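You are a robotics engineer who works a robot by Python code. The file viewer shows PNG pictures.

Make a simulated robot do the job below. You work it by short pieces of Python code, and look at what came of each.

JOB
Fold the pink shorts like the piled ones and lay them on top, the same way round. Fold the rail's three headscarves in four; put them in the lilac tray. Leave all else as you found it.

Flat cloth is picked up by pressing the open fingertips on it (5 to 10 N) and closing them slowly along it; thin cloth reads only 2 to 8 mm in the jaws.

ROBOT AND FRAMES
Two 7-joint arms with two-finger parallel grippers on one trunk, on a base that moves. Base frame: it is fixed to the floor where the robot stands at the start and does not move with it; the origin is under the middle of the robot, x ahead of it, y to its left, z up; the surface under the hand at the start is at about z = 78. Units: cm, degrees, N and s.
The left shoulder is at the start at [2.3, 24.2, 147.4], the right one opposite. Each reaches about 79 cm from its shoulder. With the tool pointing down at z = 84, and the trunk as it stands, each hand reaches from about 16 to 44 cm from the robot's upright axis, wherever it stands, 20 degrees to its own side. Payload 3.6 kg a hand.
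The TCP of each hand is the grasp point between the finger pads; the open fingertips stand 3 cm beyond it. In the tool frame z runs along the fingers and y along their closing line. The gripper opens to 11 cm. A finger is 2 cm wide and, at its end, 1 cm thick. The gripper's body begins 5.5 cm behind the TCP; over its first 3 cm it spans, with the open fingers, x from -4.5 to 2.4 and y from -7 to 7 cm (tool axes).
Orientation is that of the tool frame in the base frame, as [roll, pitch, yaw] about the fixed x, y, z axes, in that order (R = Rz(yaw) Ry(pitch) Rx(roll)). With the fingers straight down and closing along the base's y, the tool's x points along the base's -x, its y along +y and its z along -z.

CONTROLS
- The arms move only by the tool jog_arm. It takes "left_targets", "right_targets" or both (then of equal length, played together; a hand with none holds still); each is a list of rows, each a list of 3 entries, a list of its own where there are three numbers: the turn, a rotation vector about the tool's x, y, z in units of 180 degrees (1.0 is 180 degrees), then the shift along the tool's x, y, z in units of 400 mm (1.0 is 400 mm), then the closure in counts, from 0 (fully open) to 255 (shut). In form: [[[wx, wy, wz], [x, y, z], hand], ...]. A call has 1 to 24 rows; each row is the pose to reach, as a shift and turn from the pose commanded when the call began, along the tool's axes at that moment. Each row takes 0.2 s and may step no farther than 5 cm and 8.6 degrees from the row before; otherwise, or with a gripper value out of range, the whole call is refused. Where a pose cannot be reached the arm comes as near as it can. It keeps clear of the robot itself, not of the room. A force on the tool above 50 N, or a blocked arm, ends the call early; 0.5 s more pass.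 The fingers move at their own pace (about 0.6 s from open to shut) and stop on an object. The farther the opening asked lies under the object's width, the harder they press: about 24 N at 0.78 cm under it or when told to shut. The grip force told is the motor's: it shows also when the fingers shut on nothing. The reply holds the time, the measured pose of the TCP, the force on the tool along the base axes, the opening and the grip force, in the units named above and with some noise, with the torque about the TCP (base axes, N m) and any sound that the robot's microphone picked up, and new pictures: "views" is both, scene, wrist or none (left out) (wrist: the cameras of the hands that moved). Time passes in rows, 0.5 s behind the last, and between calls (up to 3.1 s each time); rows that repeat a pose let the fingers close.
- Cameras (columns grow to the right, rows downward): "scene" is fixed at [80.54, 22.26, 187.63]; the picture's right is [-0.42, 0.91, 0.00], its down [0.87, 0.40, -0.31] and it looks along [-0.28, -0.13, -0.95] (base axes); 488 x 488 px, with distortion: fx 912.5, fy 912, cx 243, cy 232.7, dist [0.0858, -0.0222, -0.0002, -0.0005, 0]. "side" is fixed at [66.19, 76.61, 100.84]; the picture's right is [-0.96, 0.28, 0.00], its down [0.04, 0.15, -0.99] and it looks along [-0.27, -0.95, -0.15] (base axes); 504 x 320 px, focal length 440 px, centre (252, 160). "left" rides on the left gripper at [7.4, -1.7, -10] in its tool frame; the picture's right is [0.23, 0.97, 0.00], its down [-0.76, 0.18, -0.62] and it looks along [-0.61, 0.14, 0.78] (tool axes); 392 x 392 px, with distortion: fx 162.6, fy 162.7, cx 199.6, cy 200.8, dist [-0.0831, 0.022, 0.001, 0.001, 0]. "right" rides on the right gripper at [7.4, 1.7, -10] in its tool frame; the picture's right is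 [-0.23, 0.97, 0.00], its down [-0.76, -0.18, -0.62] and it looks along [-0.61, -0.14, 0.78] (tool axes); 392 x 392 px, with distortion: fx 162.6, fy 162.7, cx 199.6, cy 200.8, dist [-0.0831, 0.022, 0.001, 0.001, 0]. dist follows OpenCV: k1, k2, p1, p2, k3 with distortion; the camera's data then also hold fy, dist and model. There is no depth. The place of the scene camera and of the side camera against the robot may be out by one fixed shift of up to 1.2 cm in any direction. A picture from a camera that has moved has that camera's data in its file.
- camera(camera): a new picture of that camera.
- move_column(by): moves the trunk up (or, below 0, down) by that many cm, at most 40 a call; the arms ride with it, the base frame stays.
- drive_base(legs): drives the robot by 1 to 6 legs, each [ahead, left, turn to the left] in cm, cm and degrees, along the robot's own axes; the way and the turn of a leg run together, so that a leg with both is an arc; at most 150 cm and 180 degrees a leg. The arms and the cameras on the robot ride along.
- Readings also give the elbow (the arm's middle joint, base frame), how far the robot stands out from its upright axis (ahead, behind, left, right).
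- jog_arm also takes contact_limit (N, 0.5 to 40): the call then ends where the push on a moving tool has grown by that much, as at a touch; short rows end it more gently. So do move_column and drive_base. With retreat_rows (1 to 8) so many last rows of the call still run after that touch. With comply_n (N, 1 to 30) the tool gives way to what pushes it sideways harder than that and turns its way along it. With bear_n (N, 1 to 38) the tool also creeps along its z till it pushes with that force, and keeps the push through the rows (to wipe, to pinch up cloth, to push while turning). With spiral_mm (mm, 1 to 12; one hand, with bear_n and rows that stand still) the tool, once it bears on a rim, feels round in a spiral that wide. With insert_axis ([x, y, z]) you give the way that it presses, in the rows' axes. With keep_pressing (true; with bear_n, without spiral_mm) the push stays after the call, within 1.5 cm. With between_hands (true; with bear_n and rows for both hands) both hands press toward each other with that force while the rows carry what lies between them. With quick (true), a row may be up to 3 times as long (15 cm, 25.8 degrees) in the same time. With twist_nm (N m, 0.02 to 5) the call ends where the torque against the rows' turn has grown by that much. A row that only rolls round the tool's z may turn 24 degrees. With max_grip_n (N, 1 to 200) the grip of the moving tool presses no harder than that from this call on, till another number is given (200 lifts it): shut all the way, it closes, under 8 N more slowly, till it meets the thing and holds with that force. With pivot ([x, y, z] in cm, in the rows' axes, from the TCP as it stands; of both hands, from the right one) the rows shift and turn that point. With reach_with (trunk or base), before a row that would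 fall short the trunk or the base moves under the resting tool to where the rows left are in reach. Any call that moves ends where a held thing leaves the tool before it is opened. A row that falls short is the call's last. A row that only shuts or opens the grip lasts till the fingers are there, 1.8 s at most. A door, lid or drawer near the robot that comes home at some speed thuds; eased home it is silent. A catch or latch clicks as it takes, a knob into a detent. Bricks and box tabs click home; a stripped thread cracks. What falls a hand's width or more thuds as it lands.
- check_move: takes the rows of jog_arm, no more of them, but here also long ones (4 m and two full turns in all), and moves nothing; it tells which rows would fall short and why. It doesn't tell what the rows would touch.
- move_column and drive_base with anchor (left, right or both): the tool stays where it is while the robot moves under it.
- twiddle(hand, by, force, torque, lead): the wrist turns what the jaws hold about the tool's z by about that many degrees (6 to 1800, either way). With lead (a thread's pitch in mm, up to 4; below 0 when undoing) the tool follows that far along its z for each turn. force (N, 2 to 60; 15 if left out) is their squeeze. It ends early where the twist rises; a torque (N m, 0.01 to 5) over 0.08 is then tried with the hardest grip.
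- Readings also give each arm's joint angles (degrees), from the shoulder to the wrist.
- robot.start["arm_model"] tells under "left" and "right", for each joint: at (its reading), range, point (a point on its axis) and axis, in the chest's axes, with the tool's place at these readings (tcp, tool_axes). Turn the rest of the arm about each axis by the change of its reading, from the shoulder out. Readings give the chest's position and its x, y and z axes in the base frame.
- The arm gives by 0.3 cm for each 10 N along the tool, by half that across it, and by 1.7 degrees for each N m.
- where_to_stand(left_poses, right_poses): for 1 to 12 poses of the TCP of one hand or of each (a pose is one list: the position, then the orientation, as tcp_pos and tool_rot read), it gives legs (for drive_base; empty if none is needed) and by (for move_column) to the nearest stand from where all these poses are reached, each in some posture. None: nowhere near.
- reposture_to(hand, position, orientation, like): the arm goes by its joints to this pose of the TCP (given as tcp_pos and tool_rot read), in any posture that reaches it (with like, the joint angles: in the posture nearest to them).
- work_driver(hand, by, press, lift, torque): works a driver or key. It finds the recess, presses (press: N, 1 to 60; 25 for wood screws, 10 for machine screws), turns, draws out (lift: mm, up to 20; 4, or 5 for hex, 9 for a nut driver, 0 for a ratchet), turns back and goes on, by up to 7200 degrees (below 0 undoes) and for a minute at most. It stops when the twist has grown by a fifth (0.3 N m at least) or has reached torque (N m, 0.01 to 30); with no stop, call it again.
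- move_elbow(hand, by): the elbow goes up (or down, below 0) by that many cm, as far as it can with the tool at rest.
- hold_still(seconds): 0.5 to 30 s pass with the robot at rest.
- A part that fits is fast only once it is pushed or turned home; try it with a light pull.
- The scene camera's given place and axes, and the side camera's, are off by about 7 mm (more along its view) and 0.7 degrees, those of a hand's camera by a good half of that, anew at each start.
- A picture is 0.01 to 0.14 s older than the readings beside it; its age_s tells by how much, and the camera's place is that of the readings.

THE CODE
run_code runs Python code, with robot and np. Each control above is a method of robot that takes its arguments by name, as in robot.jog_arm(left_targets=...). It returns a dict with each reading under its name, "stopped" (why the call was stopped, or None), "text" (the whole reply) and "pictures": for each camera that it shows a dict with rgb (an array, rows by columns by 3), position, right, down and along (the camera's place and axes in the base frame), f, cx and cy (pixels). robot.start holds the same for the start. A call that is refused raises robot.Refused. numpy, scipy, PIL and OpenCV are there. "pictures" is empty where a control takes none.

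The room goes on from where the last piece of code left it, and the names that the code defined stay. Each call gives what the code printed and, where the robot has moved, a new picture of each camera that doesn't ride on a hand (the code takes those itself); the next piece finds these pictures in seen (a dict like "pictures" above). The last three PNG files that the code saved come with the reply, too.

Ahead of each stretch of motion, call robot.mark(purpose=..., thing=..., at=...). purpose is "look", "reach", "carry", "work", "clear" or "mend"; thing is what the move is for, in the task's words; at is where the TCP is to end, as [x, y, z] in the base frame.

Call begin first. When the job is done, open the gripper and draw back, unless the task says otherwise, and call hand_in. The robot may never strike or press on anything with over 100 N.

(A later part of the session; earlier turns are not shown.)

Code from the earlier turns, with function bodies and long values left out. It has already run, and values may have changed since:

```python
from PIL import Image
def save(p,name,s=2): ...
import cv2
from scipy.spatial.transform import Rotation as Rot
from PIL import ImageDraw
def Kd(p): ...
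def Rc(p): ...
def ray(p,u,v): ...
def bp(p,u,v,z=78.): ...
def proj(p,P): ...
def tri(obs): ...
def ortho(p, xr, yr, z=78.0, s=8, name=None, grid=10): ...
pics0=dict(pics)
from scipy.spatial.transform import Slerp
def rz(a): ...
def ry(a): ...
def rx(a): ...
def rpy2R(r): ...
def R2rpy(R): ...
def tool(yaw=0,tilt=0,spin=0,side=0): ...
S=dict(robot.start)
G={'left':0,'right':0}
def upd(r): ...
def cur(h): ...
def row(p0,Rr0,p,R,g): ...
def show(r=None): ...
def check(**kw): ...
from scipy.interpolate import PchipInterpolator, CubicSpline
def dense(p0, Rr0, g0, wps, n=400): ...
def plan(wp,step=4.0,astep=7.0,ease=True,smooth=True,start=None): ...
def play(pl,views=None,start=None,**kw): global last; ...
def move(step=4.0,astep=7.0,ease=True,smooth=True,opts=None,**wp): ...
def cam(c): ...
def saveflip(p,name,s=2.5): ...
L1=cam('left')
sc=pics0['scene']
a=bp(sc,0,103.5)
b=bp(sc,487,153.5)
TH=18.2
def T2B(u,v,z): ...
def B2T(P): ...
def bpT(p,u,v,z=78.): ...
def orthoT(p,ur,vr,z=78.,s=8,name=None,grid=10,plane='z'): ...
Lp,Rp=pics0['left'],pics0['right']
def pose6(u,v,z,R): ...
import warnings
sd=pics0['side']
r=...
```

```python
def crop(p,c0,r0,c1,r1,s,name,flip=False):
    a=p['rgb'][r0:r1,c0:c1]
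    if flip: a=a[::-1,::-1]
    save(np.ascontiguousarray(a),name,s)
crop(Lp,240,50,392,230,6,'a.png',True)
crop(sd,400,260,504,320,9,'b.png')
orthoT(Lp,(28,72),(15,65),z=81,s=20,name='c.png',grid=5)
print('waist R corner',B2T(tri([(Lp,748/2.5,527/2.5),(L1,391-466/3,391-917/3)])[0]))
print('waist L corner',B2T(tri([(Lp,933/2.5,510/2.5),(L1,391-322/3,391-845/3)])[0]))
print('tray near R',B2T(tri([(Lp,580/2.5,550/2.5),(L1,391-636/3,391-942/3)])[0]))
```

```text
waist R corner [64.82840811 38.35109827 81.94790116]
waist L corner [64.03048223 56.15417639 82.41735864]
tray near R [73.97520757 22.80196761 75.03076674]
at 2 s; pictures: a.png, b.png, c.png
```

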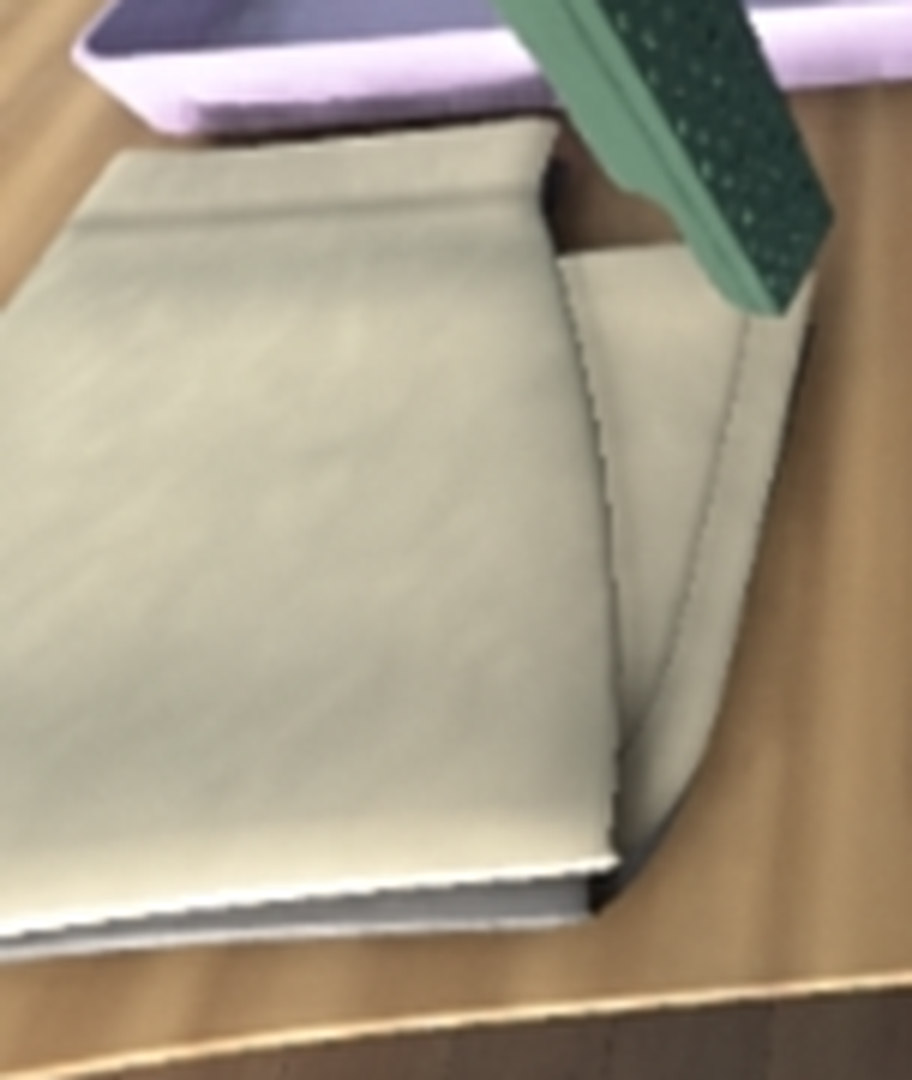

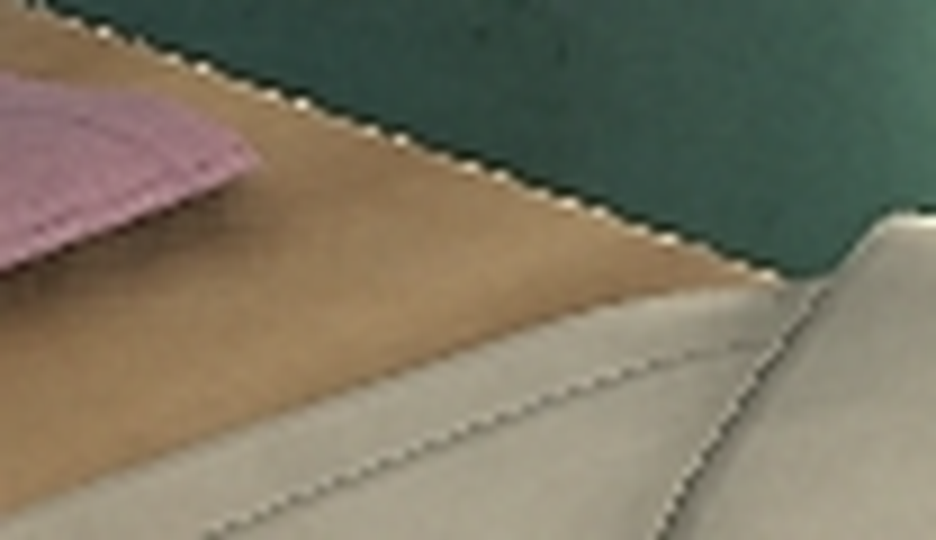

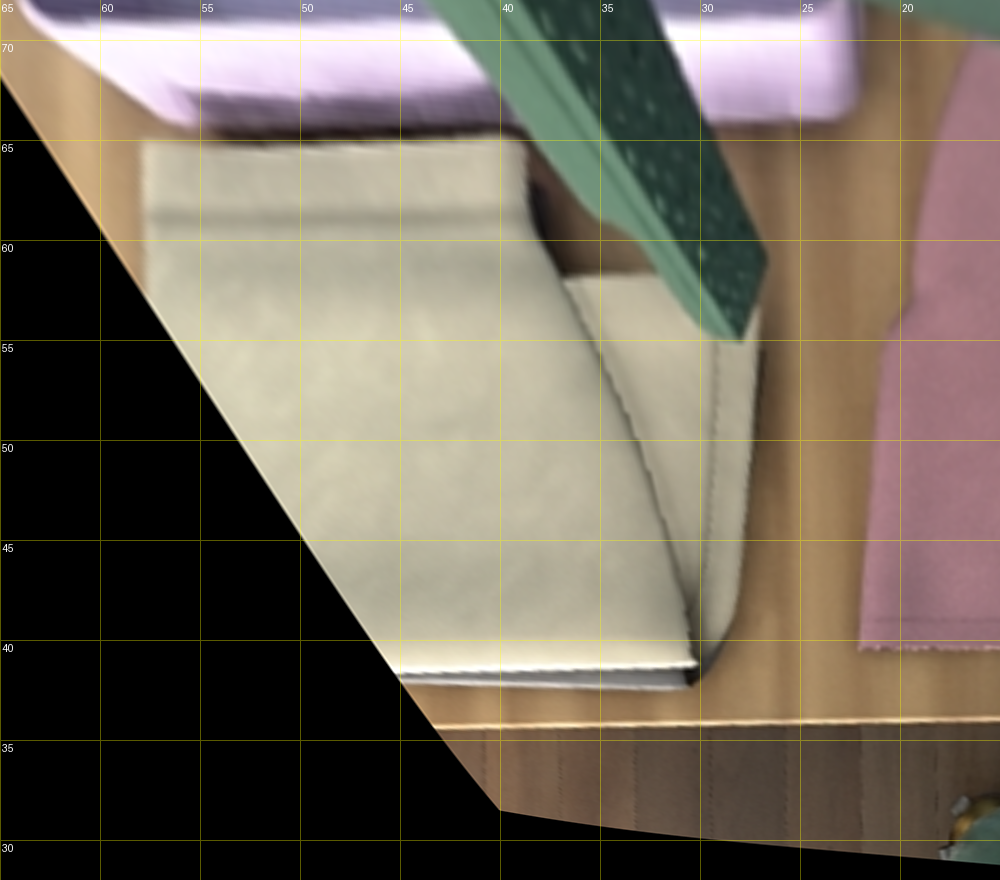

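```python
from scipy.optimize import least_squares
AM=robot.start['arm_model']
def rod(a,t):
    K=np.array([[0,-a[2],a[1]],[a[2],0,-a[0]],[-a[1],a[0],0]]); return np.eye(3)+np.sin(t)*K+(1-np.cos(t))*K@K
MD={h:dict(at=np.array(m['at']),rg=np.array(m['range']),pt=np.array(m['point']),ax=np.array([np.array(a)/np.linalg.norm(a) for a in m['axis']]),tcp=np.array(m['tcp']),R=np.array(m['tool_axes']).T) for h,m in AM.items()}
def fk(h,q):
    m=MD[h]; R=np.eye(3); t=np.zeros(3); pts=[]; axs=[]
    for i in range(7):
        pts.append(R@m['pt'][i]+t); axs.append(R@m['ax'][i])
        Ri=rod(m['ax'][i],np.radians(q[i]-m['at'][i])); t=t+R@(m['pt'][i]-Ri@m['pt'][i]); R=R@Ri
    return R@m['tcp']+t,R@m['R'],np.array(pts),np.array(axs)
def chest():
    return np.array(S['chest position']),np.array(S['chest axes']).T
c,C=chest()
for h in('left','right'):
    p,R,pts,_=fk(h,S[h+'_joint angles']); print(c+C@p,R2rpy(C@R),c+C@pts[3],S[h+'_tcp_pos'])
def rvec(R): return cv2.Rodrigues(R)[0].ravel()
def ik(h,p,R,q0,it=60,marg=3,elb=None):
    m=MD[h]; q=np.array(q0,float); lo=m['rg'][:,0]+marg; hi=m['rg'][:,1]-marg
    for k in range(it):
        pp,RR,pts,axs=fk(h,q); e=np.r_[p-pp,20*rvec(R@RR.T)]
        if np.linalg.norm(e)<0.02: break
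        J=np.r_[np.cross(axs,pp-pts).T,20*axs.T]
        n=np.linalg.norm(e); e2=e*min(1,8/n)
        w=np.ones(7)
        for _ in range(3):
            Jw=J*w; dq=np.degrees(w*(Jw.T@np.linalg.solve(Jw@Jw.T+4*np.eye(6),e2)))
            b=((q+dq>hi)|(q+dq<lo))&(w>0)&((q>=hi-1e-6)|(q<=lo+1e-6))
            if not b.any(): break
            w[b]=0
        q=np.clip(q+dq,lo,hi)
    pp,RR,pts,axs=fk(h,q); e=np.r_[p-pp,20*rvec(R@RR.T)]
    return q,np.linalg.norm(e),pts
rng=np.random.default_rng(0)
def sols(h,pT,RT,stand,n=30):
    u0,v0,hd,zc=stand; C=rz(hd); c=np.array([u0,v0,zc]); out=[]
    for k in range(n):
        m=MD[h]; q0=rng.uniform(m['rg'][:,0],m['rg'][:,1])*0.8
        q,e,pts=ik(h,C.T@(np.array(pT)-c),C.T@RT,q0)
        if e<0.1: out.append((q,c+pts@C.T))
    return out
def rep(h,pT,RT,stand,n=30,k=4):
    o=sols(h,pT,RT,stand,n); o.sort(key=lambda x:x[1][3][2])
    print(h,pT,stand,len(o))
    for i in np.unique(np.linspace(0,len(o)-1,k).astype(int)) if o else []: print('   q',o[i][0].round(0),'elb',o[i][1][3].round(0))
st=(14,22,-30,121)
rep('left',(85,7,81),tool(0,25),st); rep('right',(42,20,81),tool(0,0),st)
st=(14,-10,-30,121)
rep('left',(85,-25,81),tool(0,30),st); rep('right',(42,-37,81),tool(0,0),st)
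```

```text
[ 37.92141319  40.01740489 126.03754736] [ 179.92779313   32.14680536 -152.11798919] [ 17.16324045  20.91884873 119.94460516] [37.95, 40.0, 125.99]
[ 39.34284873 -10.86935901  93.19719965] [-179.79883826   -0.32780071  179.97740984] [ 28.3353995  -29.9523536  130.84618512] [39.36, -10.8, 93.19]
left (85, 7, 81) (14, 22, -30, 121) 0
right (42, 20, 81) (14, 22, -30, 121) 19
   q [  12.  -20.  -54.   85.   52. -140.   80.] elb [17.  7. 94.]
   q [  12.  -20.  -54.   85.   52. -140.   80.] elb [17.  7. 94.]
   q [  57.   -9.  -99.   85. -154.  103. -143.] elb [ 29.  -6. 104.]
   q [  84.  -20. -126.   85. -112.   66. -119.] elb [ 34.  -3. 116.]
left (85, -25, 81) (14, -10, -30, 121) 0
right (42, -37, 81) (14, -10, -30, 121) 14
   q [  15.   -3.  -24.   97.   63. -147.   55.] elb [ 14. -35.  92.]
   q [  11.  -15.  -13.   97.   44. -145.   38.] elb [ 15. -28.  92.]
   q [  47.   25.  -73.   97.   87. -111.   72.] elb [ 17. -52. 101.]
   q [  69.   26. -102.   97.   92.  -86.   72.] elb [ 22. -55. 110.]
at 2 s; pictures: none, as the robot has not moved
```

```python
def ori(yaw,tilt,fwd=0): return ry(-fwd)@tool(yaw,tilt)
def tipP(tip,R): return np.array(tip,float)-3*R[:,2]
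def segd(a,b,c,d,n=12):
    A=a+np.linspace(0,1,n)[:,None]*(b-a); B=c+np.linspace(0,1,n)[:,None]*(d-c)
    return np.linalg.norm(A[:,None]-B[None],axis=2).min()
def clear_body(P,pT,RT,stand):
    u0,v0,hd,zc=stand; a=np.array([u0,v0,zc-27]); b=np.array([u0,v0,zc+5])
    el,wr=P[3],P[5]; camp=np.array(pT)+RT@np.array([7.4,0,-10])
    sh=P[1]
    return min(segd(el,wr,a,b)-4.5,segd(wr,np.array(pT)-7*RT[:,2],a,b)-7,segd(camp,camp,a,b)-2.5,segd((sh+el)/2,el,a,b)-5)-14
def best(h,tip,R,stand,n=16):
    pT=tipP(tip,R); o=sols(h,pT,R,stand,n); res=[]
    for q,P in o:
        m=MD[h]['rg']; jm=min((q-m[:,0]).min(),(m[:,1]-q).min())
        res.append((clear_body(P,pT,R,stand),jm,q,P[3]))
    res.sort(key=lambda x:-min(x[0],x[1]/3))
    return res
def dist(h,tip,R,stand):
    u0,v0,hd,zc=stand; sh=np.array([u0,v0,zc])+rz(hd)@MD[h]['pt'][1]
    return np.linalg.norm(np.array(tip)-22*R[:,2]-sh)
KF={'start':{'right':((43,20.5,78),ori(90,-25)),'left':((84,9.5,78),ori(90,-35))},
    'lift':{'right':((44,19,96),ori(90,-10)),'left':((83,8,91),ori(90,-15,30))},
    'end':{'right':((44,-31,80),ori(90,30)),'left':((83,-19,80),ori(90,40,20))}}
for hd in(-30,-45,-60):
  for k,vs in(('start',(15,25,35,45)),('end',(-10,-2,6))):
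    for v0 in vs:
        st=(17,v0,hd,120); s=f'{k} {st} '
        for h in('left','right'):
            d=dist(h,*KF[k][h],st); s+=f'| {h} D={d:.0f} '
            if d<60:
                b=best(h,*KF[k][h],st,10)
                if b: s+=f'cl={b[0][0]:.0f} jm={b[0][1]:.0f} q={b[0][2].round(0).astype(int).tolist()} e={b[0][3].round(0).astype(int).tolist()}'
        print(s)
```

```text
start (17, 15, -30, 120) | left D=60 cl=14 jm=24 q=[57, 25, -47, 26, -112, 74, -99] e=[58, 32, 106]| right D=56 
start (17, 25, -30, 120) | left D=63 | right D=50 cl=2 jm=5 q=[42, -18, -92, 78, 98, -157, 40] e=[29, 4, 98]
start (17, 35, -30, 120) | left D=67 | right D=46 cl=6 jm=20 q=[59, -3, -102, 93, 100, -134, 30] e=[31, 4, 103]
start (17, 45, -30, 120) | left D=72 | right D=43 cl=9 jm=28 q=[54, 14, -93, 100, 92, -136, 18] e=[26, 7, 102]
end (17, -10, -30, 120) | left D=68 | right D=44 cl=12 jm=45 q=[30, 22, -47, 97, 102, -112, -33] e=[16, -49, 95]
end (17, -2, -30, 120) | left D=73 | right D=47 cl=14 jm=21 q=[34, 29, -45, 90, -143, 111, 65] e=[15, -44, 98]
end (17, 6, -30, 120) | left D=79 | right D=50 cl=16 jm=46 q=[44, 36, -53, 78, 118, -106, -57] e=[15, -40, 102]
start (17, 15, -45, 120) | left D=55 cl=19 jm=58 q=[42, 57, -58, 60, -88, 57, -79] e=[63, 39, 107]| right D=58 
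start (17, 25, -45, 120) | left D=57 cl=17 jm=35 q=[59, 44, -80, 48, 129, -51, 132] e=[64, 40, 108]| right D=53 
start (17, 35, -45, 120) | left D=61 | right D=49 cl=4 jm=3 q=[67, -18, -113, 82, -161, 117, 115] e=[28, 7, 108]
start (17, 45, -45, 120) | left D=66 | right D=47 cl=8 jm=23 q=[50, 0, -89, 88, 82, -135, 1] e=[20, 12, 100]
end (17, -10, -45, 120) | left D=62 | right D=49 cl=12 jm=36 q=[70, 13, -102, 81, -96, 71, 85] e=[19, -52, 109]
end (17, -2, -45, 120) | left D=67 | right D=52 cl=12 jm=39 q=[55, 16, -72, 71, 117, -100, -56] e=[15, -43, 103]
end (17, 6, -45, 120) | left D=73 | right D=56 cl=12 jm=39 q=[64, 16, -82, 55, -111, 97, 48] e=[17, -36, 107]
start (17, 15, -60, 120) | left D=51 cl=21 jm=64 q=[40, 83, -83, 75, -43, 34, -90] e=[68, 37, 115]| right D=58 
start (17, 25, -60, 120) | left D=53 cl=20 jm=15 q=[67, 70, -107, 69, 149, -31, 120] e=[69, 39, 114]| right D=54 
start (17, 35, -60, 120) | left D=56 cl=18 jm=52 q=[42, 51, -50, 54, -101, 54, -62] e=[67, 43, 105]| right D=52 
start (17, 45, -60, 120) | left D=61 | right D=51 cl=3 jm=8 q=[36, -15, -78, 76, 58, -133, -25] e=[15, 21, 97]
end (17, -10, -60, 120) | left D=56 cl=17 jm=25 q=[74, 41, -114, 53, 111, -111, -147] e=[67, -11, 112]| right D=55 cl=7 jm=17 q=[60, -6, -87, 61, -117, 94, 65] e=[16, -44, 105]
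end (17, -2, -60, 120) | left D=61 | right D=58 cl=7 jm=16 q=[70, -7, -100, 45, -95, 90, 50] e=[17, -37, 109]
end (17, 6, -60, 120) | left D=67 | right D=62
at 2 s; pictures: none, as the robot has not moved
```

```python
def standT():
    x,y,h=S['robot x, y, heading']; p=B2T([x,y,0]); return np.array([p[0],p[1],h-TH])
def leg_to(u,v,hd,frm=None):
    s=standT() if frm is None else np.array(frm,float); d=(rz(-s[2])@np.array([u-s[0],v-s[1],0]))[:2]; t=np.radians(hd-s[2])
    if abs(t)>1e-4:
        V=np.array([[np.sin(t),-(1-np.cos(t))],[1-np.cos(t),np.sin(t)]])/t; d=np.linalg.solve(V,d)
    return [float(d[0]),float(d[1]),float(np.degrees(t))]
def curT(h):
    p,R=cur(h); return B2T(p),rz(-TH)@R
def tipT(h):
    p,R=curT(h); return p+3*R[:,2]
def st():
    print('t',S['time'],'stopped',S.get('stopped'),'stand',standT().round(1),'zc',S['chest position'][2],'out',S['stands out'])
    for h in('left','right'):
        p,R=curT(h)
        print(' ',h,'tip',tipT(h).round(1),'z',R[:,2].round(2),'y',R[:,1].round(2),'F',S[h+'_wrist_force'],'open',S[h+'_opening'],'gf',S[h+'_finger_force'],'elb',B2T(S[h+'_elbow']).round(0),'q',np.round(S[h+'_joint angles']).astype(int).tolist())
lg=leg_to(6,22,-40); print(lg)
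robot.mark(purpose='reach',thing='pink shorts',at=[float(a) for a in T2B(82,9.5,81)])
r=upd(robot.drive_base(legs=[lg])); st(); print(r['text'][-400:])
L2=cam('left'); saveflip(L2,'l.png',3); R2=cam('right'); saveflip(R2,'r.png',2.5)
```

```text
[-5.768355963744612, 21.97039102578391, -21.6]
t 4.7 stopped None stand [  5.3  21.6 -39.6] zc 147.36 out [46.0, 30.0, 47.0, 38.0]
  left tip [ 61.8  27.9 123.4] z [ 0.52 -0.11 -0.85] y [0.21 0.98 0.  ] F [-0.1, 0.3, 0.0] open 11.0 gf 0.0 elb [ 32.  27. 120.] q [24, -9, 31, 133, 46, -154, 48]
  right tip [ 28.8 -11.6  90.2] z [-0.01  0.   -1.  ] y [ 0.64  0.77 -0.  ] F [-0.2, 0.2, 0.3] open 11.0 gf 0.0 elb [  8. -19. 131.] q [60, 16, -114, 69, -127, 61, -130]
ight_opening: 11.0
right_finger_force: 0.0
right_joint angles: [60.3, 15.5, -114.1, 68.7, -126.9, 60.9, -129.5]
right_elbow: [13.7, -15.8, 130.92]
trunk travel left (down, up): [-58.7, 17.6]
robot x, y, heading: [-1.7, 22.16, -21.4]
stands out: [46.0, 30.0, 47.0, 38.0]
chest position: [-1.22, 22.38, 147.36]
chest axes: [[0.9296, -0.3684, -0.0088], [0.3684, 0.9297, -0.0006], [0.0084, -0.0027, 1.0]]
at 5 s; pictures: scene, side, l.png, r.png
```

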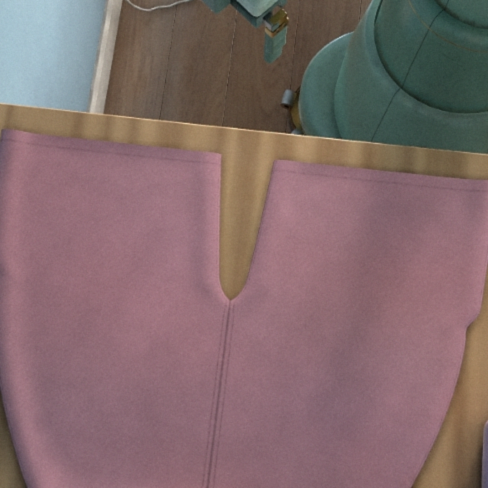

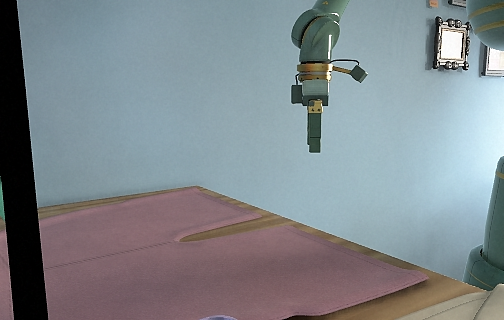

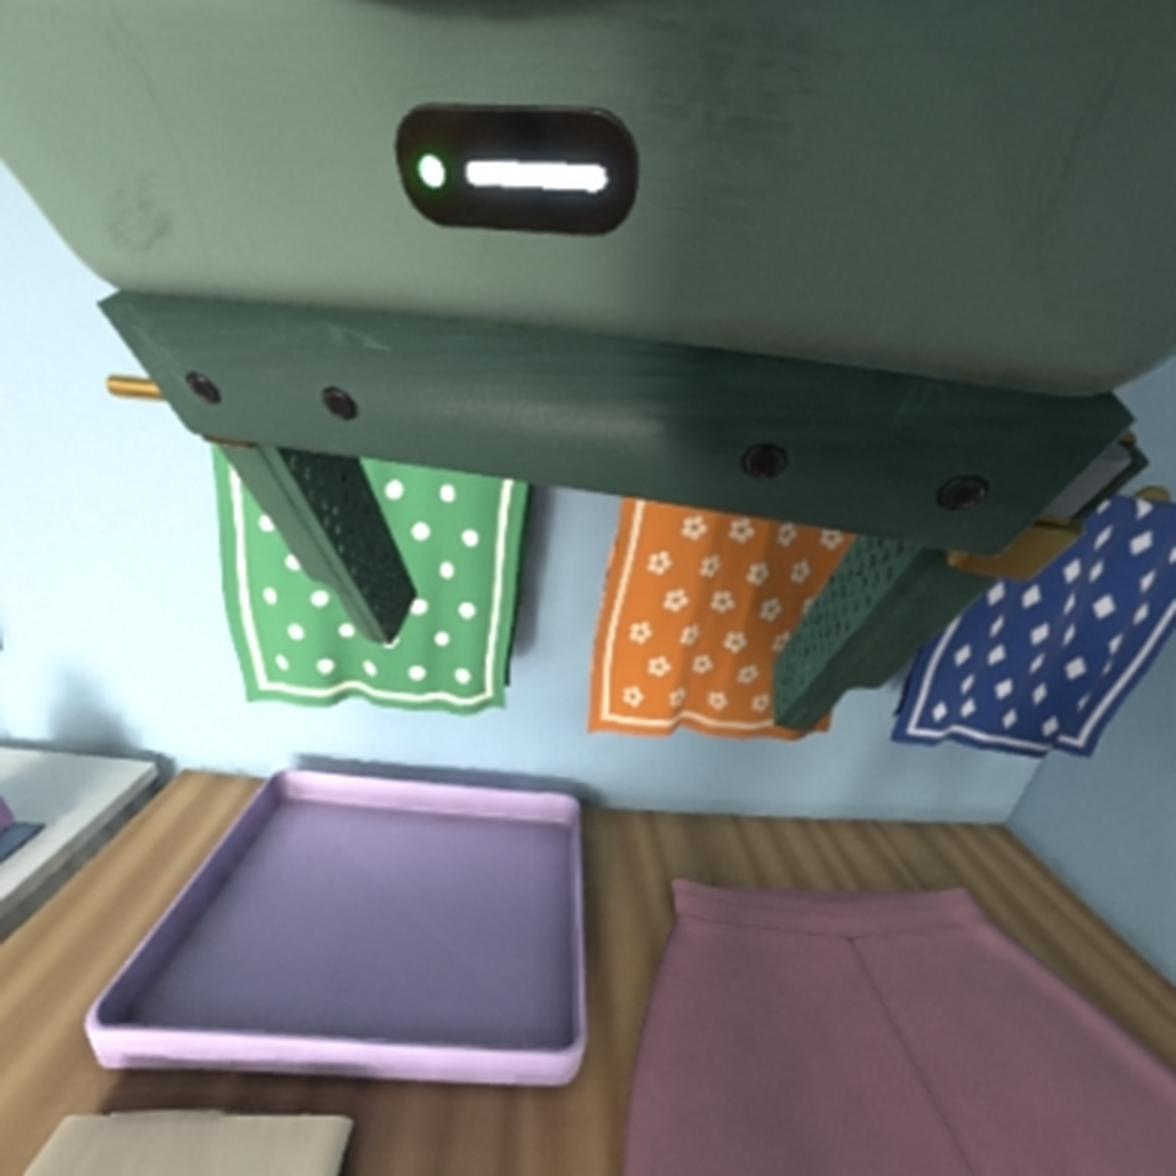

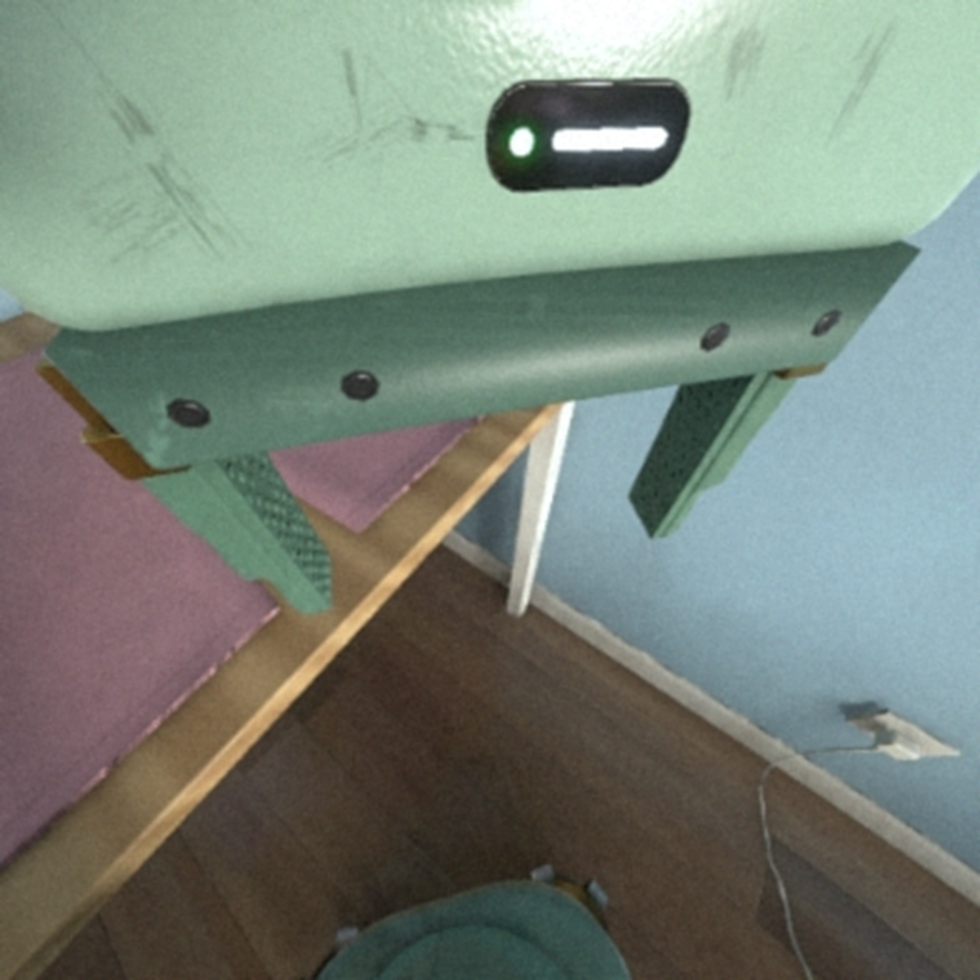

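```python
def F3(p,x,y,s=3): return (p,391.5-(x+0.5)/s,391.5-(y+0.5)/s)
def triT(*o):
    X,res=tri(o); return B2T(X).round(1),res
for n,a,b in [('green BL',(447,626),(247,702)),('green BR',(627,660),(503,709)),('green dot BR',(596,629),(463,676)),('green dot BL',(472,597),(282,662)),('orange BL',(692,695),(588,733)),('orange BR',(930,743),(830,732)),('orange fl',(733,670),(632,696)),('blue BL',(1006,771),(892,741)),('blue d',(1068,751),(939,712)),('waist L',(757,862),(675,879)),('waist R',(1121,992),(963,888)),('seam',(932,972),(853,939)),('tray FL',(452,696),(280,771)),('tray FR',(682,768),(578,795)),('tray NR',(637,940),(583,1050)),('tray NL',(332,801),(88,1022)),('pile wR',(467,917),(354,1117)),('table FL',(391,683),(182,770))]:
    print(n,triT(F3(L1,*a),F3(L2,*b)))
print('hem',triT(F3(R2,281,608,2.5),(Rp,808/2.5,284/2.5),(Lp,212/2.5,289/2.5)),triT(F3(R2,359,533,2.5),(Rp,692/2.5,349/2.5),(Lp,122/2.5,303/2.5)))
print('lead',bpT(*F3(R2,765,790,2.5),0),bpT(*F3(R2,800,975,2.5),0),bpT(*F3(R2,900,740,2.5),25))
orthoT(L2,(60,105),(-50,80),s=8,name='o2.png')
```

```text
green BL (array([86.8, 56.1, 99.9]), array([0.28, 0.28]))
green BR (array([ 87.2,  31.7, 102.2]), array([0.32, 0.32]))
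green dot BR (array([ 87.6,  35.8, 105. ]), array([0.09, 0.09]))
green dot BL (array([ 85.4,  51.5, 105.8]), array([0.12, 0.12]))
orange BL (array([ 87.3,  23.4, 100.2]), array([0.18, 0.18]))
orange BR (array([ 87.6,  -1. , 102.4]), array([0.16, 0.16]))
orange fl (array([ 88.1,  19.7, 104.3]), array([0.11, 0.11]))
blue BL (array([ 88.1,  -8.7, 101.4]), array([0.13, 0.13]))
blue d (array([ 88. , -12.4, 105.4]), array([0.11, 0.11]))
waist L (array([88.2, 10.3, 79. ]), array([0.05, 0.05]))
waist R (array([ 87.8, -27. ,  79.9]), array([0.09, 0.09]))
seam (array([80.5, -7.5, 80.7]), array([0.11, 0.11]))
tray FL (array([99.5, 62.7, 78.7]), array([0.18, 0.18]))
tray FR (array([97. , 22.2, 82.3]), array([0.08, 0.08]))
tray NR (array([69.2, 22.3, 83.4]), array([0.1, 0.1]))
tray NL (array([69.3, 59.8, 82.8]), array([0.17, 0.17]))
pile wR (array([65.6, 38.7, 81. ]), array([0.11, 0.11]))
table FL (array([101.3,  78.1,  74.9]), array([0.12, 0.12]))
hem (array([40.2, -5.3, 77.9]), array([0.21, 0.04, 0.25])) (array([ 40.2, -12.4,  78.3]), array([0.45, 0.1 , 0.36]))
lead [-25.8 -40.    0. ] [-36.2 -17.3   0. ] [-31.2 -52.6  25. ]
at 5 s; pictures: o2.png
```

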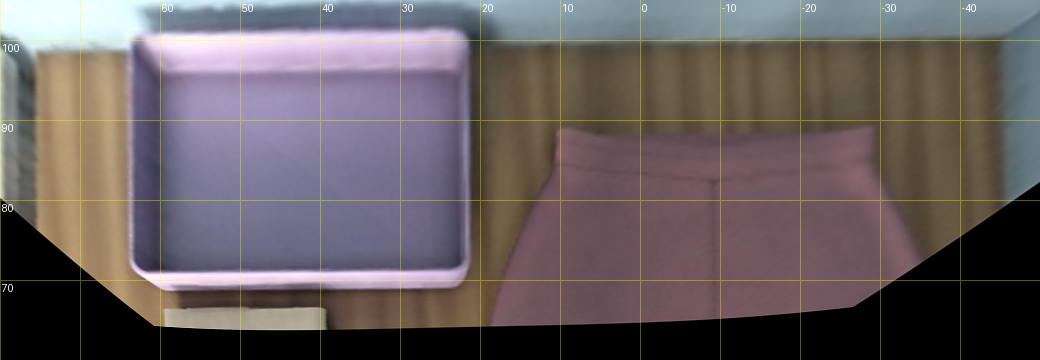

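```python
r=upd(robot.move_column(by=-27,anchor='right')); st(); print(r['text'][-330:])
L3=cam('left'); saveflip(L3,'l.png',3)
```

```text
t 9.2 stopped None stand [  5.3  21.6 -39.6] zc 120.38 out [45.0, 30.0, 47.0, 45.0]
  left tip [61.8 27.9 96.5] z [ 0.52 -0.11 -0.85] y [0.21 0.98 0.  ] F [-0.1, 0.0, 0.0] open 11.0 gf 0.0 elb [34. 22. 93.] q [32, -14, 38, 142, 51, -162, 45]
  right tip [ 28.8 -11.7  90.3] z [-0.01  0.   -1.  ] y [ 0.64  0.77 -0.  ] F [-0.3, 0.3, 0.2] open 11.0 gf 0.1 elb [  8. -30. 120.] q [99, 32, -107, 118, -122, 90, -120]
1.8, -107.1, 117.6, -122.4, 89.5, -119.9]
right_elbow: [16.59, -25.89, 120.12]
trunk travel left (down, up): [-31.7, 44.6]
robot x, y, heading: [-1.7, 22.16, -21.4]
stands out: [45.0, 30.0, 47.0, 45.0]
chest position: [2.91, 20.64, 120.38]
chest axes: [[0.9214, -0.3652, -0.1332], [0.3685, 0.9296, 0.0], [0.1238, -0.0491, 0.9911]]
at 9 s; pictures: scene, side, l.png
```

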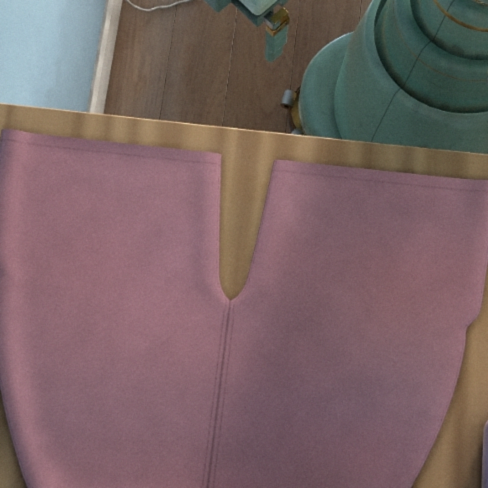

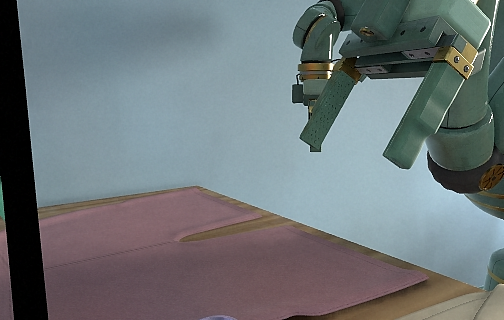

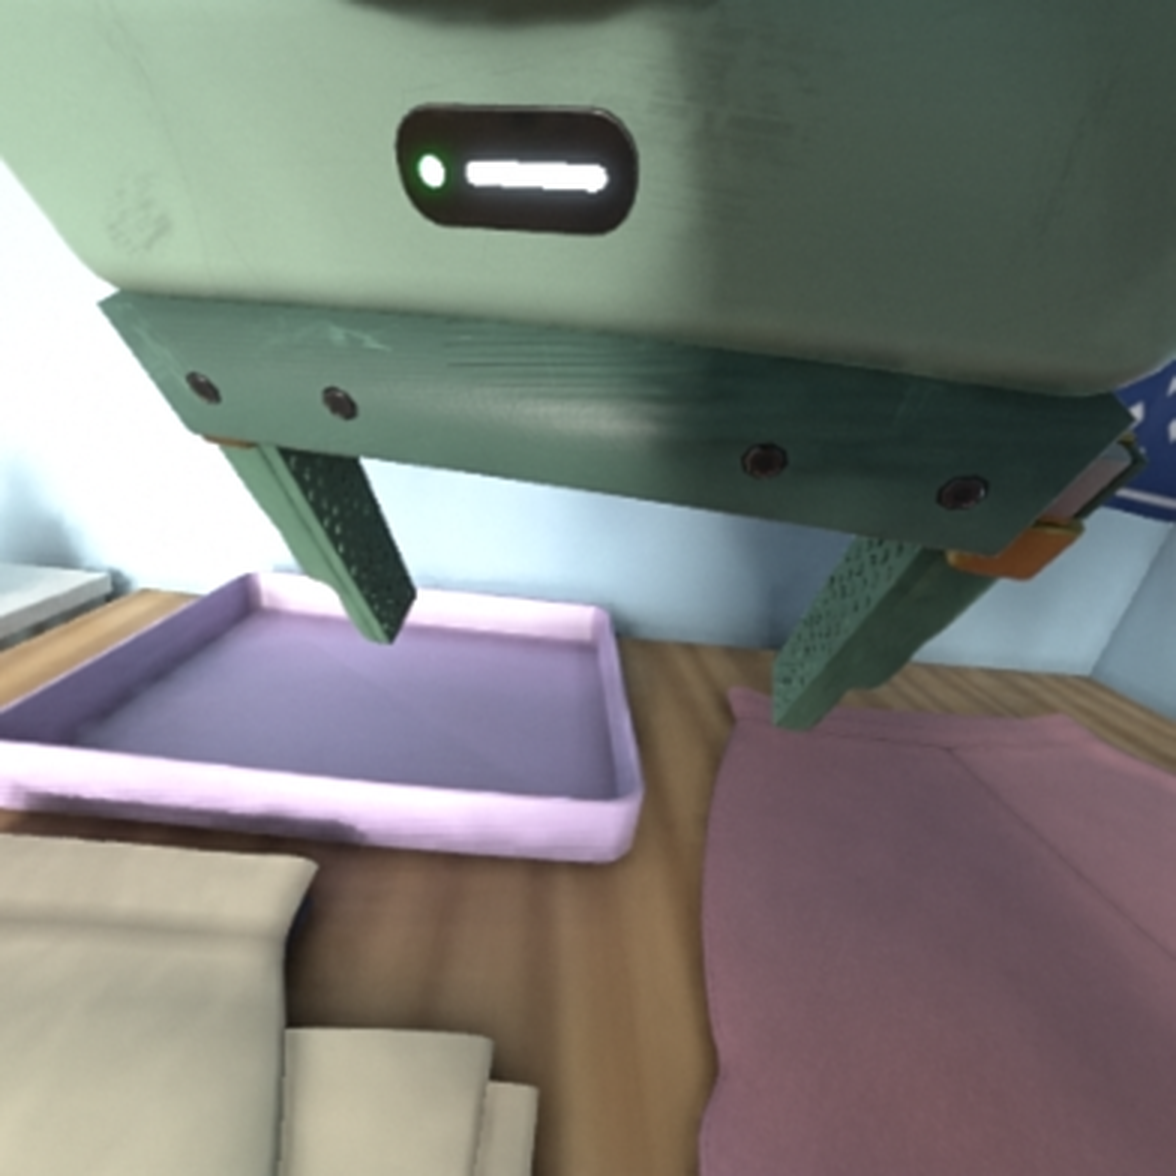

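```python
def chest_rel():
    x,y,h=S['robot x, y, heading']; c,C=chest(); return rz(-h)@(c-np.array([x,y,0])),rz(-h)@C
def chest_at(stand):
    c,C=chest_rel(); return np.array([stand[0],stand[1],0])+rz(stand[2])@c, rz(stand[2])@C
def toB(tip,R,stand=None):
    p=tipP(tip,R)
    if stand is not None:
        s=standT(); M=rz(s[2]-stand[2]); p=np.array([s[0],s[1],0])+M@(p-np.array([stand[0],stand[1],0])); R=M@R
    return rz(TH)@p, rz(TH)@R
def chk(stand=None,**kw):
    return check(**{h:[toB(t[0],t[1],stand) for t in L] for h,L in kw.items()})['text']
def sols(h,pT,RT,stand,n=30):
    c,C=chest_at(stand); out=[]
    for k in range(n):
        m=MD[h]; q0=rng.uniform(m['rg'][:,0],m['rg'][:,1])*0.8
        q,e,pts=ik(h,C.T@(np.array(pT)-c),C.T@RT,q0)
        if e<0.1: out.append((q,c+pts@C.T))
    return out
def dist(h,tip,R,stand):
    c,C=chest_at(stand); return np.linalg.norm(np.array(tip)-22*R[:,2]-(c+C@MD[h]['pt'][1]))
print(chest_rel())
for stand in [(18,30,-50),(18,37,-55),(18,42,-55),(16,36,-45)]:
    print(stand, dist('left',(84,9.5,78),ori(90,-30),stand))
    for tl in (0,-20):
        print('  R',tl,chk(stand,right=[((42,10,90),ori(30,0)),((43,20.5,84),ori(90,tl)),((43,20.5,78),ori(90,tl)),((44,19,96),ori(90,0))]))
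    print('  L',chk(stand,left=[((80,15,92),ori(45,20)),((84,9.5,84),ori(90,-30)),((84,9.5,78),ori(90,-30)),((82,8,90),ori(90,-15,30))]))
```

```text
(array([  4.84678002,   0.26687714, 120.38      ]), array([[ 9.91127830e-01,  3.90460943e-03,  1.33180160e-01],
       [-3.82411486e-03,  9.99966581e-01, -5.43094658e-04],
       [-1.33200000e-01,  0.00000000e+00,  9.91100000e-01]]))
(18, 30, -50) 52.614666381068744
  R 0 right hand would fall short: row 2, 3, 4 (row 2: joint 2, 7 at its end (1 is at the shoulder); short by 9.2 cm and 47.0 degrees; another posture of the arm reaches the last pose; with reach_with the robot looks for a place from which the rows are in reach)
  R -20 right hand would fall short: row 2, 3, 4 (row 2: joint 2, 7 at its end (1 is at the shoulder); short by 10.5 cm and 52.0 degrees; another posture of the arm reaches the last pose; with reach_with the robot looks for a place from which the rows are in reach)
  L every row is in reach
(18, 37, -55) 54.038062351018816
  R 0 right hand would fall short: row 1, 2, 3, 4 (row 1: joint 7 at its end (1 is at the shoulder); short by 2.0 cm and 12.0 degrees; another posture of the arm reaches the last pose; with reach_with the robot looks for a place from which the rows are in reach)
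  R -20 right hand would fall short: row 1, 2, 3, 4 (row 1: joint 7 at its end (1 is at the shoulder); short by 2.0 cm and 12.0 degrees; another posture of the arm reaches the last pose; with reach_with the robot looks for a place from which the rows are in reach)
  L every row is in reach
(18, 42, -55) 56.51450090027124
  R 0 right hand would fall short: row 1, 2, 3, 4 (row 1: joint 7 at its end (1 is at the shoulder); short by 2.8 cm and 20.0 degrees; another posture of the arm reaches the last pose; with reach_with the robot looks for a place from which the rows are in reach)
  R -20 right hand would fall short: row 1, 2, 3, 4 (row 1: joint 7 at its end (1 is at the shoulder); short by 2.8 cm and 20.0 degrees; another posture of the arm reaches the last pose; with reach_with the robot looks for a place from which the rows are in reach)
  L every row is in reach
(16, 36, -45) 58.445602384006726
  R 0 right hand would fall short: row 2, 3, 4 (row 2: joint 7 at its end (1 is at the shoulder); short by 12.3 cm and 61.0 degrees; another posture of the arm reaches the last pose; with reach_with the robot looks for a place from which the rows are in reach)
  R -20 right hand would fall short: row 2, 3, 4 (row 2: joint 7 at its end (1 is at the shoulder); short by 13.3 cm and 65.0 degrees; another posture of the arm reaches the last pose; with reach_with the robot looks for a place from which the rows are in reach)
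  L every row is in reach
at 9 s; pictures: scene, side
```

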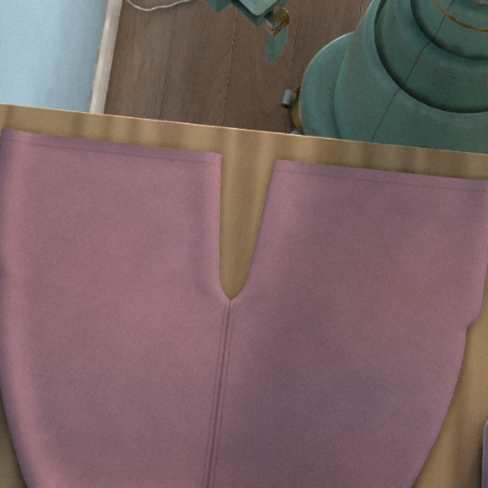

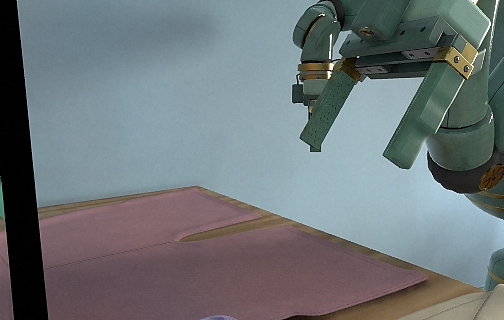

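```python
def chk(**kw):
    return check(**{h:[toB(t[0],t[1],t[2] if len(t)>2 else None) for t in L] for h,L in kw.items()})['text']
def ride(tip,R,s1,s2):
    M=rz(s2[2]-s1[2]); return np.array([s2[0],s2[1],0])+M@(np.array(tip,float)-np.array([s1[0],s1[1],0])), M@R
for s1,s2 in [((18,30,-50),(18,4,-45)),((18,34,-52),(18,4,-45)),((18,37,-55),(18,4,-45)),((17,32,-48),(17,2,-42))]:
    print(s1,s2,'D',[round(dist('left',(84.5,9.5,78),ori(-90,20),s1),1),round(dist('left',(84,-20,80),ori(-90,-35,25),s2),1),round(dist('right',(44.5,-32,80),ori(-90,-30),s2),1)],ride((83,8,90),np.eye(3),s1,s2)[0].round(0),ride((44,17,95),np.eye(3),s1,s2)[0].round(0))
    for tl in (10,25):
        print('  R',tl,chk(right=[((42,10,88),ori(-70,0),s1),((43.5,20.5,84),ori(-90,tl),s1),((43.5,20.5,78),ori(-90,tl),s1),((44,17,95),ori(-90,0),s1),((44.5,-20,90),ori(-90,-20),s2),((44.5,-32,80),ori(-90,-30),s2)]))
    print('  L',chk(left=[((80,15,90),ori(-60,25),s1),((84.5,9.5,84),ori(-90,20),s1),((84.5,9.5,78),ori(-90,20),s1),((83,8,90),ori(-90,10,30),s1),((84,-20,80),ori(-90,-35,25),s2)]))
```

```text
(18, 30, -50) (18, 4, -45) D [np.float64(53.8), np.float64(65.5), np.float64(50.8)] [ 85. -12.  90.] [45. -7. 95.]
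  R 10 right hand would fall short: row 2, 3, 4 (row 2: the arm would meet the other arm; short by 7.6 cm and 14.0 degrees; another posture of the arm reaches the last pose; with reach_with the robot looks for a place from which the rows are in reach)
  R 25 right hand would fall short: row 2, 3, 4 (row 2: the arm would meet the other arm; short by 9.2 cm and 23.0 degrees; another posture of the arm reaches the last pose; with reach_with the robot looks for a place from which the rows are in reach)
  L left hand would fall short: row 5 (row 5: the arm is stretched; short by 3.2 cm and 10.0 degrees; the last pose is in reach with the trunk moved by -15.0 cm; with reach_with the robot looks for a place from which the rows are in reach)
(18, 34, -52) (18, 4, -45) D [np.float64(54.9), np.float64(65.5), np.float64(50.8)] [ 86. -14.  90.] [ 46. -10.  95.]
  R 10 right hand would fall short: row 2, 3, 4 (row 2: the arm would meet the other arm; short by 5.4 cm and 10.0 degrees; another posture of the arm reaches the last pose; with reach_with the robot looks for a place from which the rows are in reach)
  R 25 right hand would fall short: row 2, 3, 4 (row 2: the arm would meet the other arm; short by 7.4 cm and 19.0 degrees; another posture of the arm reaches the last pose; with reach_with the robot looks for a place from which the rows are in reach)
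  L left hand would fall short: row 5 (row 5: the arm is stretched; short by 3.2 cm and 11.0 degrees; the last pose is in reach with the trunk moved by -15.0 cm; with reach_with the robot looks for a place from which the rows are in reach)
(18, 37, -55) (18, 4, -45) D [np.float64(55.5), np.float64(65.5), np.float64(50.8)] [ 87. -13.  90.] [ 47. -11.  95.]
  R 10 right hand would fall short: row 2, 3, 4 (row 2: the arm would meet the other arm; short by 4.6 cm and 8.0 degrees; another posture of the arm reaches the last pose; with reach_with the robot looks for a place from which the rows are in reach)
  R 25 right hand would fall short: row 2, 3, 4 (row 2: the arm would meet the other arm; short by 6.6 cm and 17.0 degrees; another posture of the arm reaches the last pose; with reach_with the robot looks for a place from which the rows are in reach)
  L left hand would fall short: row 5 (row 5: the arm is stretched; short by 3.4 cm and 10.0 degrees; the last pose is in reach with the trunk moved by -15.0 cm; with reach_with the robot looks for a place from which the rows are in reach)
(17, 32, -48) (17, 2, -42) D [np.float64(56.1), np.float64(65.8), np.float64(49.5)] [ 85. -15.  90.] [ 45. -10.  95.]
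  R 10 right hand would fall short: row 2, 3, 4 (row 2: the arm would meet the other arm; short by 5.8 cm and 10.0 degrees; another posture of the arm reaches the last pose; with reach_with the robot looks for a place from which the rows are in reach)
  R 25 right hand would fall short: row 2, 3, 4 (row 2: the arm would meet the other arm; short by 7.6 cm and 19.0 degrees; another posture of the arm reaches the last pose; with reach_with the robot looks for a place from which the rows are in reach)
  L left hand would fall short: row 5 (row 5: the arm is stretched; short by 3.3 cm and 12.0 degrees; the last pose is in reach with the trunk moved by -20.0 cm; with reach_with the robot looks for a place from which the rows are in reach)
at 9 s; pictures: scene, side
```

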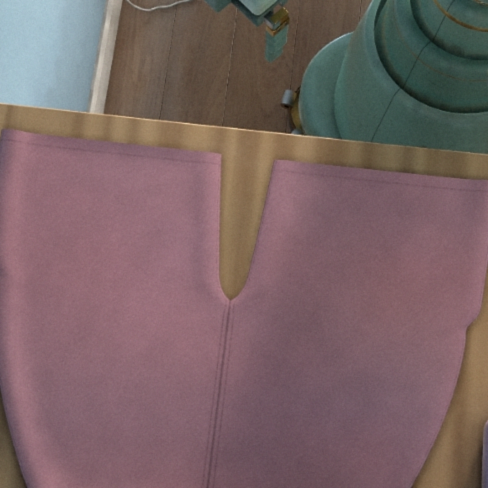

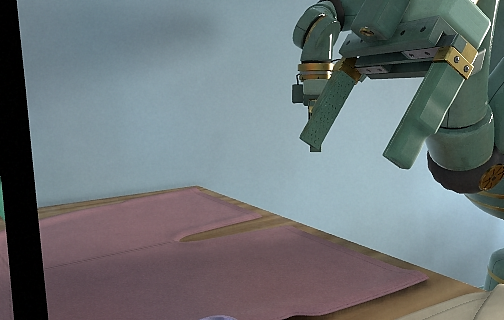

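```python
for s1,s2 in [((18,30,-50),(18,2,-48)),((18,33,-52),(18,2,-48)),((18,36,-54),(18,2,-48))]:
    print(s1,s2,'D',[round(dist('left',(84,9,78),ori(-105,20),s1),1),round(dist('left',(81,-18,80),ori(-75,-30,25),s2),1),round(dist('right',(46.5,-28,80),ori(-84,-35),s2),1)],ride((79,12,93),np.eye(3),s1,s2)[0].round(0),ride((44,18,99),np.eye(3),s1,s2)[0].round(0))
    print(chk(right=[((42,10,88),ori(-70,0),s1),((44,19.5,86),ori(-96,20),s1),((44,19.5,78),ori(-96,20),s1),((44,18,99),ori(-93,-10),s1),((46.5,-20,90),ori(-86,-30),s2),((46.5,-28,80),ori(-84,-35),s2)],
      left=[((80,15,90),ori(-60,25),s1),((84,9,86),ori(-105,20),s1),((84,9,78),ori(-105,20),s1),((79,12,93),ori(-98,-10,25),s1),((81,-17,87),ori(-80,-25,25),s2),((81,-18,80),ori(-75,-30,25),s2)]))
```

```text
(18, 30, -50) (18, 2, -48) D [np.float64(55.3), np.float64(58.6), np.float64(53.0)] [ 80. -14.  93.] [44. -9. 99.]
right hand would fall short: row 2, 3 (row 2: joint 2, 5 at its end (1 is at the shoulder); short by 0.9 cm and 3.0 degrees; another posture of the arm reaches the last pose; with reach_with the robot looks for a place from which the rows are in reach)
(18, 33, -52) (18, 2, -48) D [np.float64(56.0), np.float64(58.6), np.float64(53.0)] [ 80. -15.  93.] [ 45. -11.  99.]
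every row is in reach
(18, 36, -54) (18, 2, -48) D [np.float64(56.8), np.float64(58.6), np.float64(53.0)] [ 81. -15.  93.] [ 46. -13.  99.]
every row is in reach
at 9 s; pictures: scene, side
```

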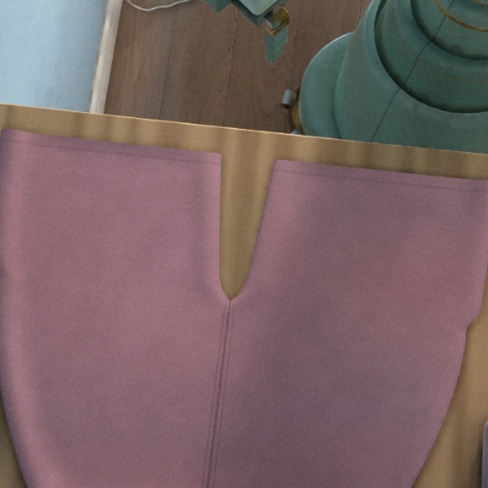

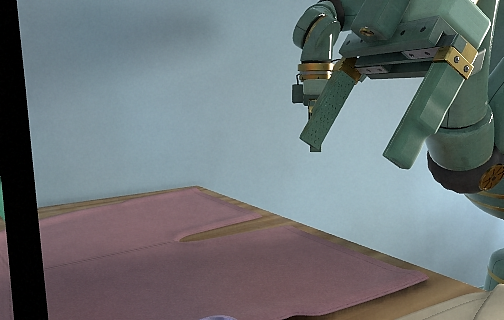

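```python
def W(tip,R,g=None,stand=None):
    p,Rb=toB(tip,R,stand); return (p,Rb,g)
def chkplan(pl):
    N=len(next(iter(pl.values()))); idx=np.unique(np.linspace(0,N-1,min(N,24)).round().astype(int))
    return check(**{h:[pl[h][i][:2] for i in idx] for h in pl})['text']
def go(step=4.0,astep=7.0,ease=True,smooth=True,opts=None,force=False,**wp):
    pl=plan(wp,step,astep,ease,smooth); t=chkplan(pl)
    if 'every row' not in t and not force:
        print('NOT RUN:',t); raise RuntimeError('out of reach')
    return play(pl,**(opts or {}))
def mark(purpose,thing,tip): robot.mark(purpose=purpose,thing=thing,at=[round(float(a),1) for a in T2B(*tip)])
S1=(18,34,-53)
mark('reach','pink shorts',(82.5,8.7,81))
go(left=[W((77,10,86),ori(-95,18,10),128,S1)],right=[W((44,18.5,86),ori(-96,20),128,S1)]); st()
L4=cam('left'); R4=cam('right')
saveflip(L4,'l.png',2.5); saveflip(R4,'r.png',2.5)
print(leg_to(*S1))
```

```text
t 12.9 stopped None stand [  5.3  21.6 -39.6] zc 120.3 out [58.0, 30.0, 40.0, 31.0]
  left tip [68.2 11.9 86. ] z [ 0.21 -0.27 -0.94] y [0.97 0.14 0.17] F [-0.1, -0.2, 0.3] open 5.4 gf 0.1 elb [42. 31. 93.] q [32, 10, 8, 98, 63, -132, 0]
  right tip [34.2 12.6 86. ] z [ 0.04 -0.34 -0.94] y [ 0.99  0.13 -0.  ] F [-0.1, 0.7, 0.4] open 5.4 gf 0.1 elb [ 26.  -7. 114.] q [88, -24, -109, 93, -145, 116, -56]
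[-0.20823485393062566, 17.796731297196192, -13.400000000000006]
at 13 s; pictures: scene, side, l.png, r.png
```

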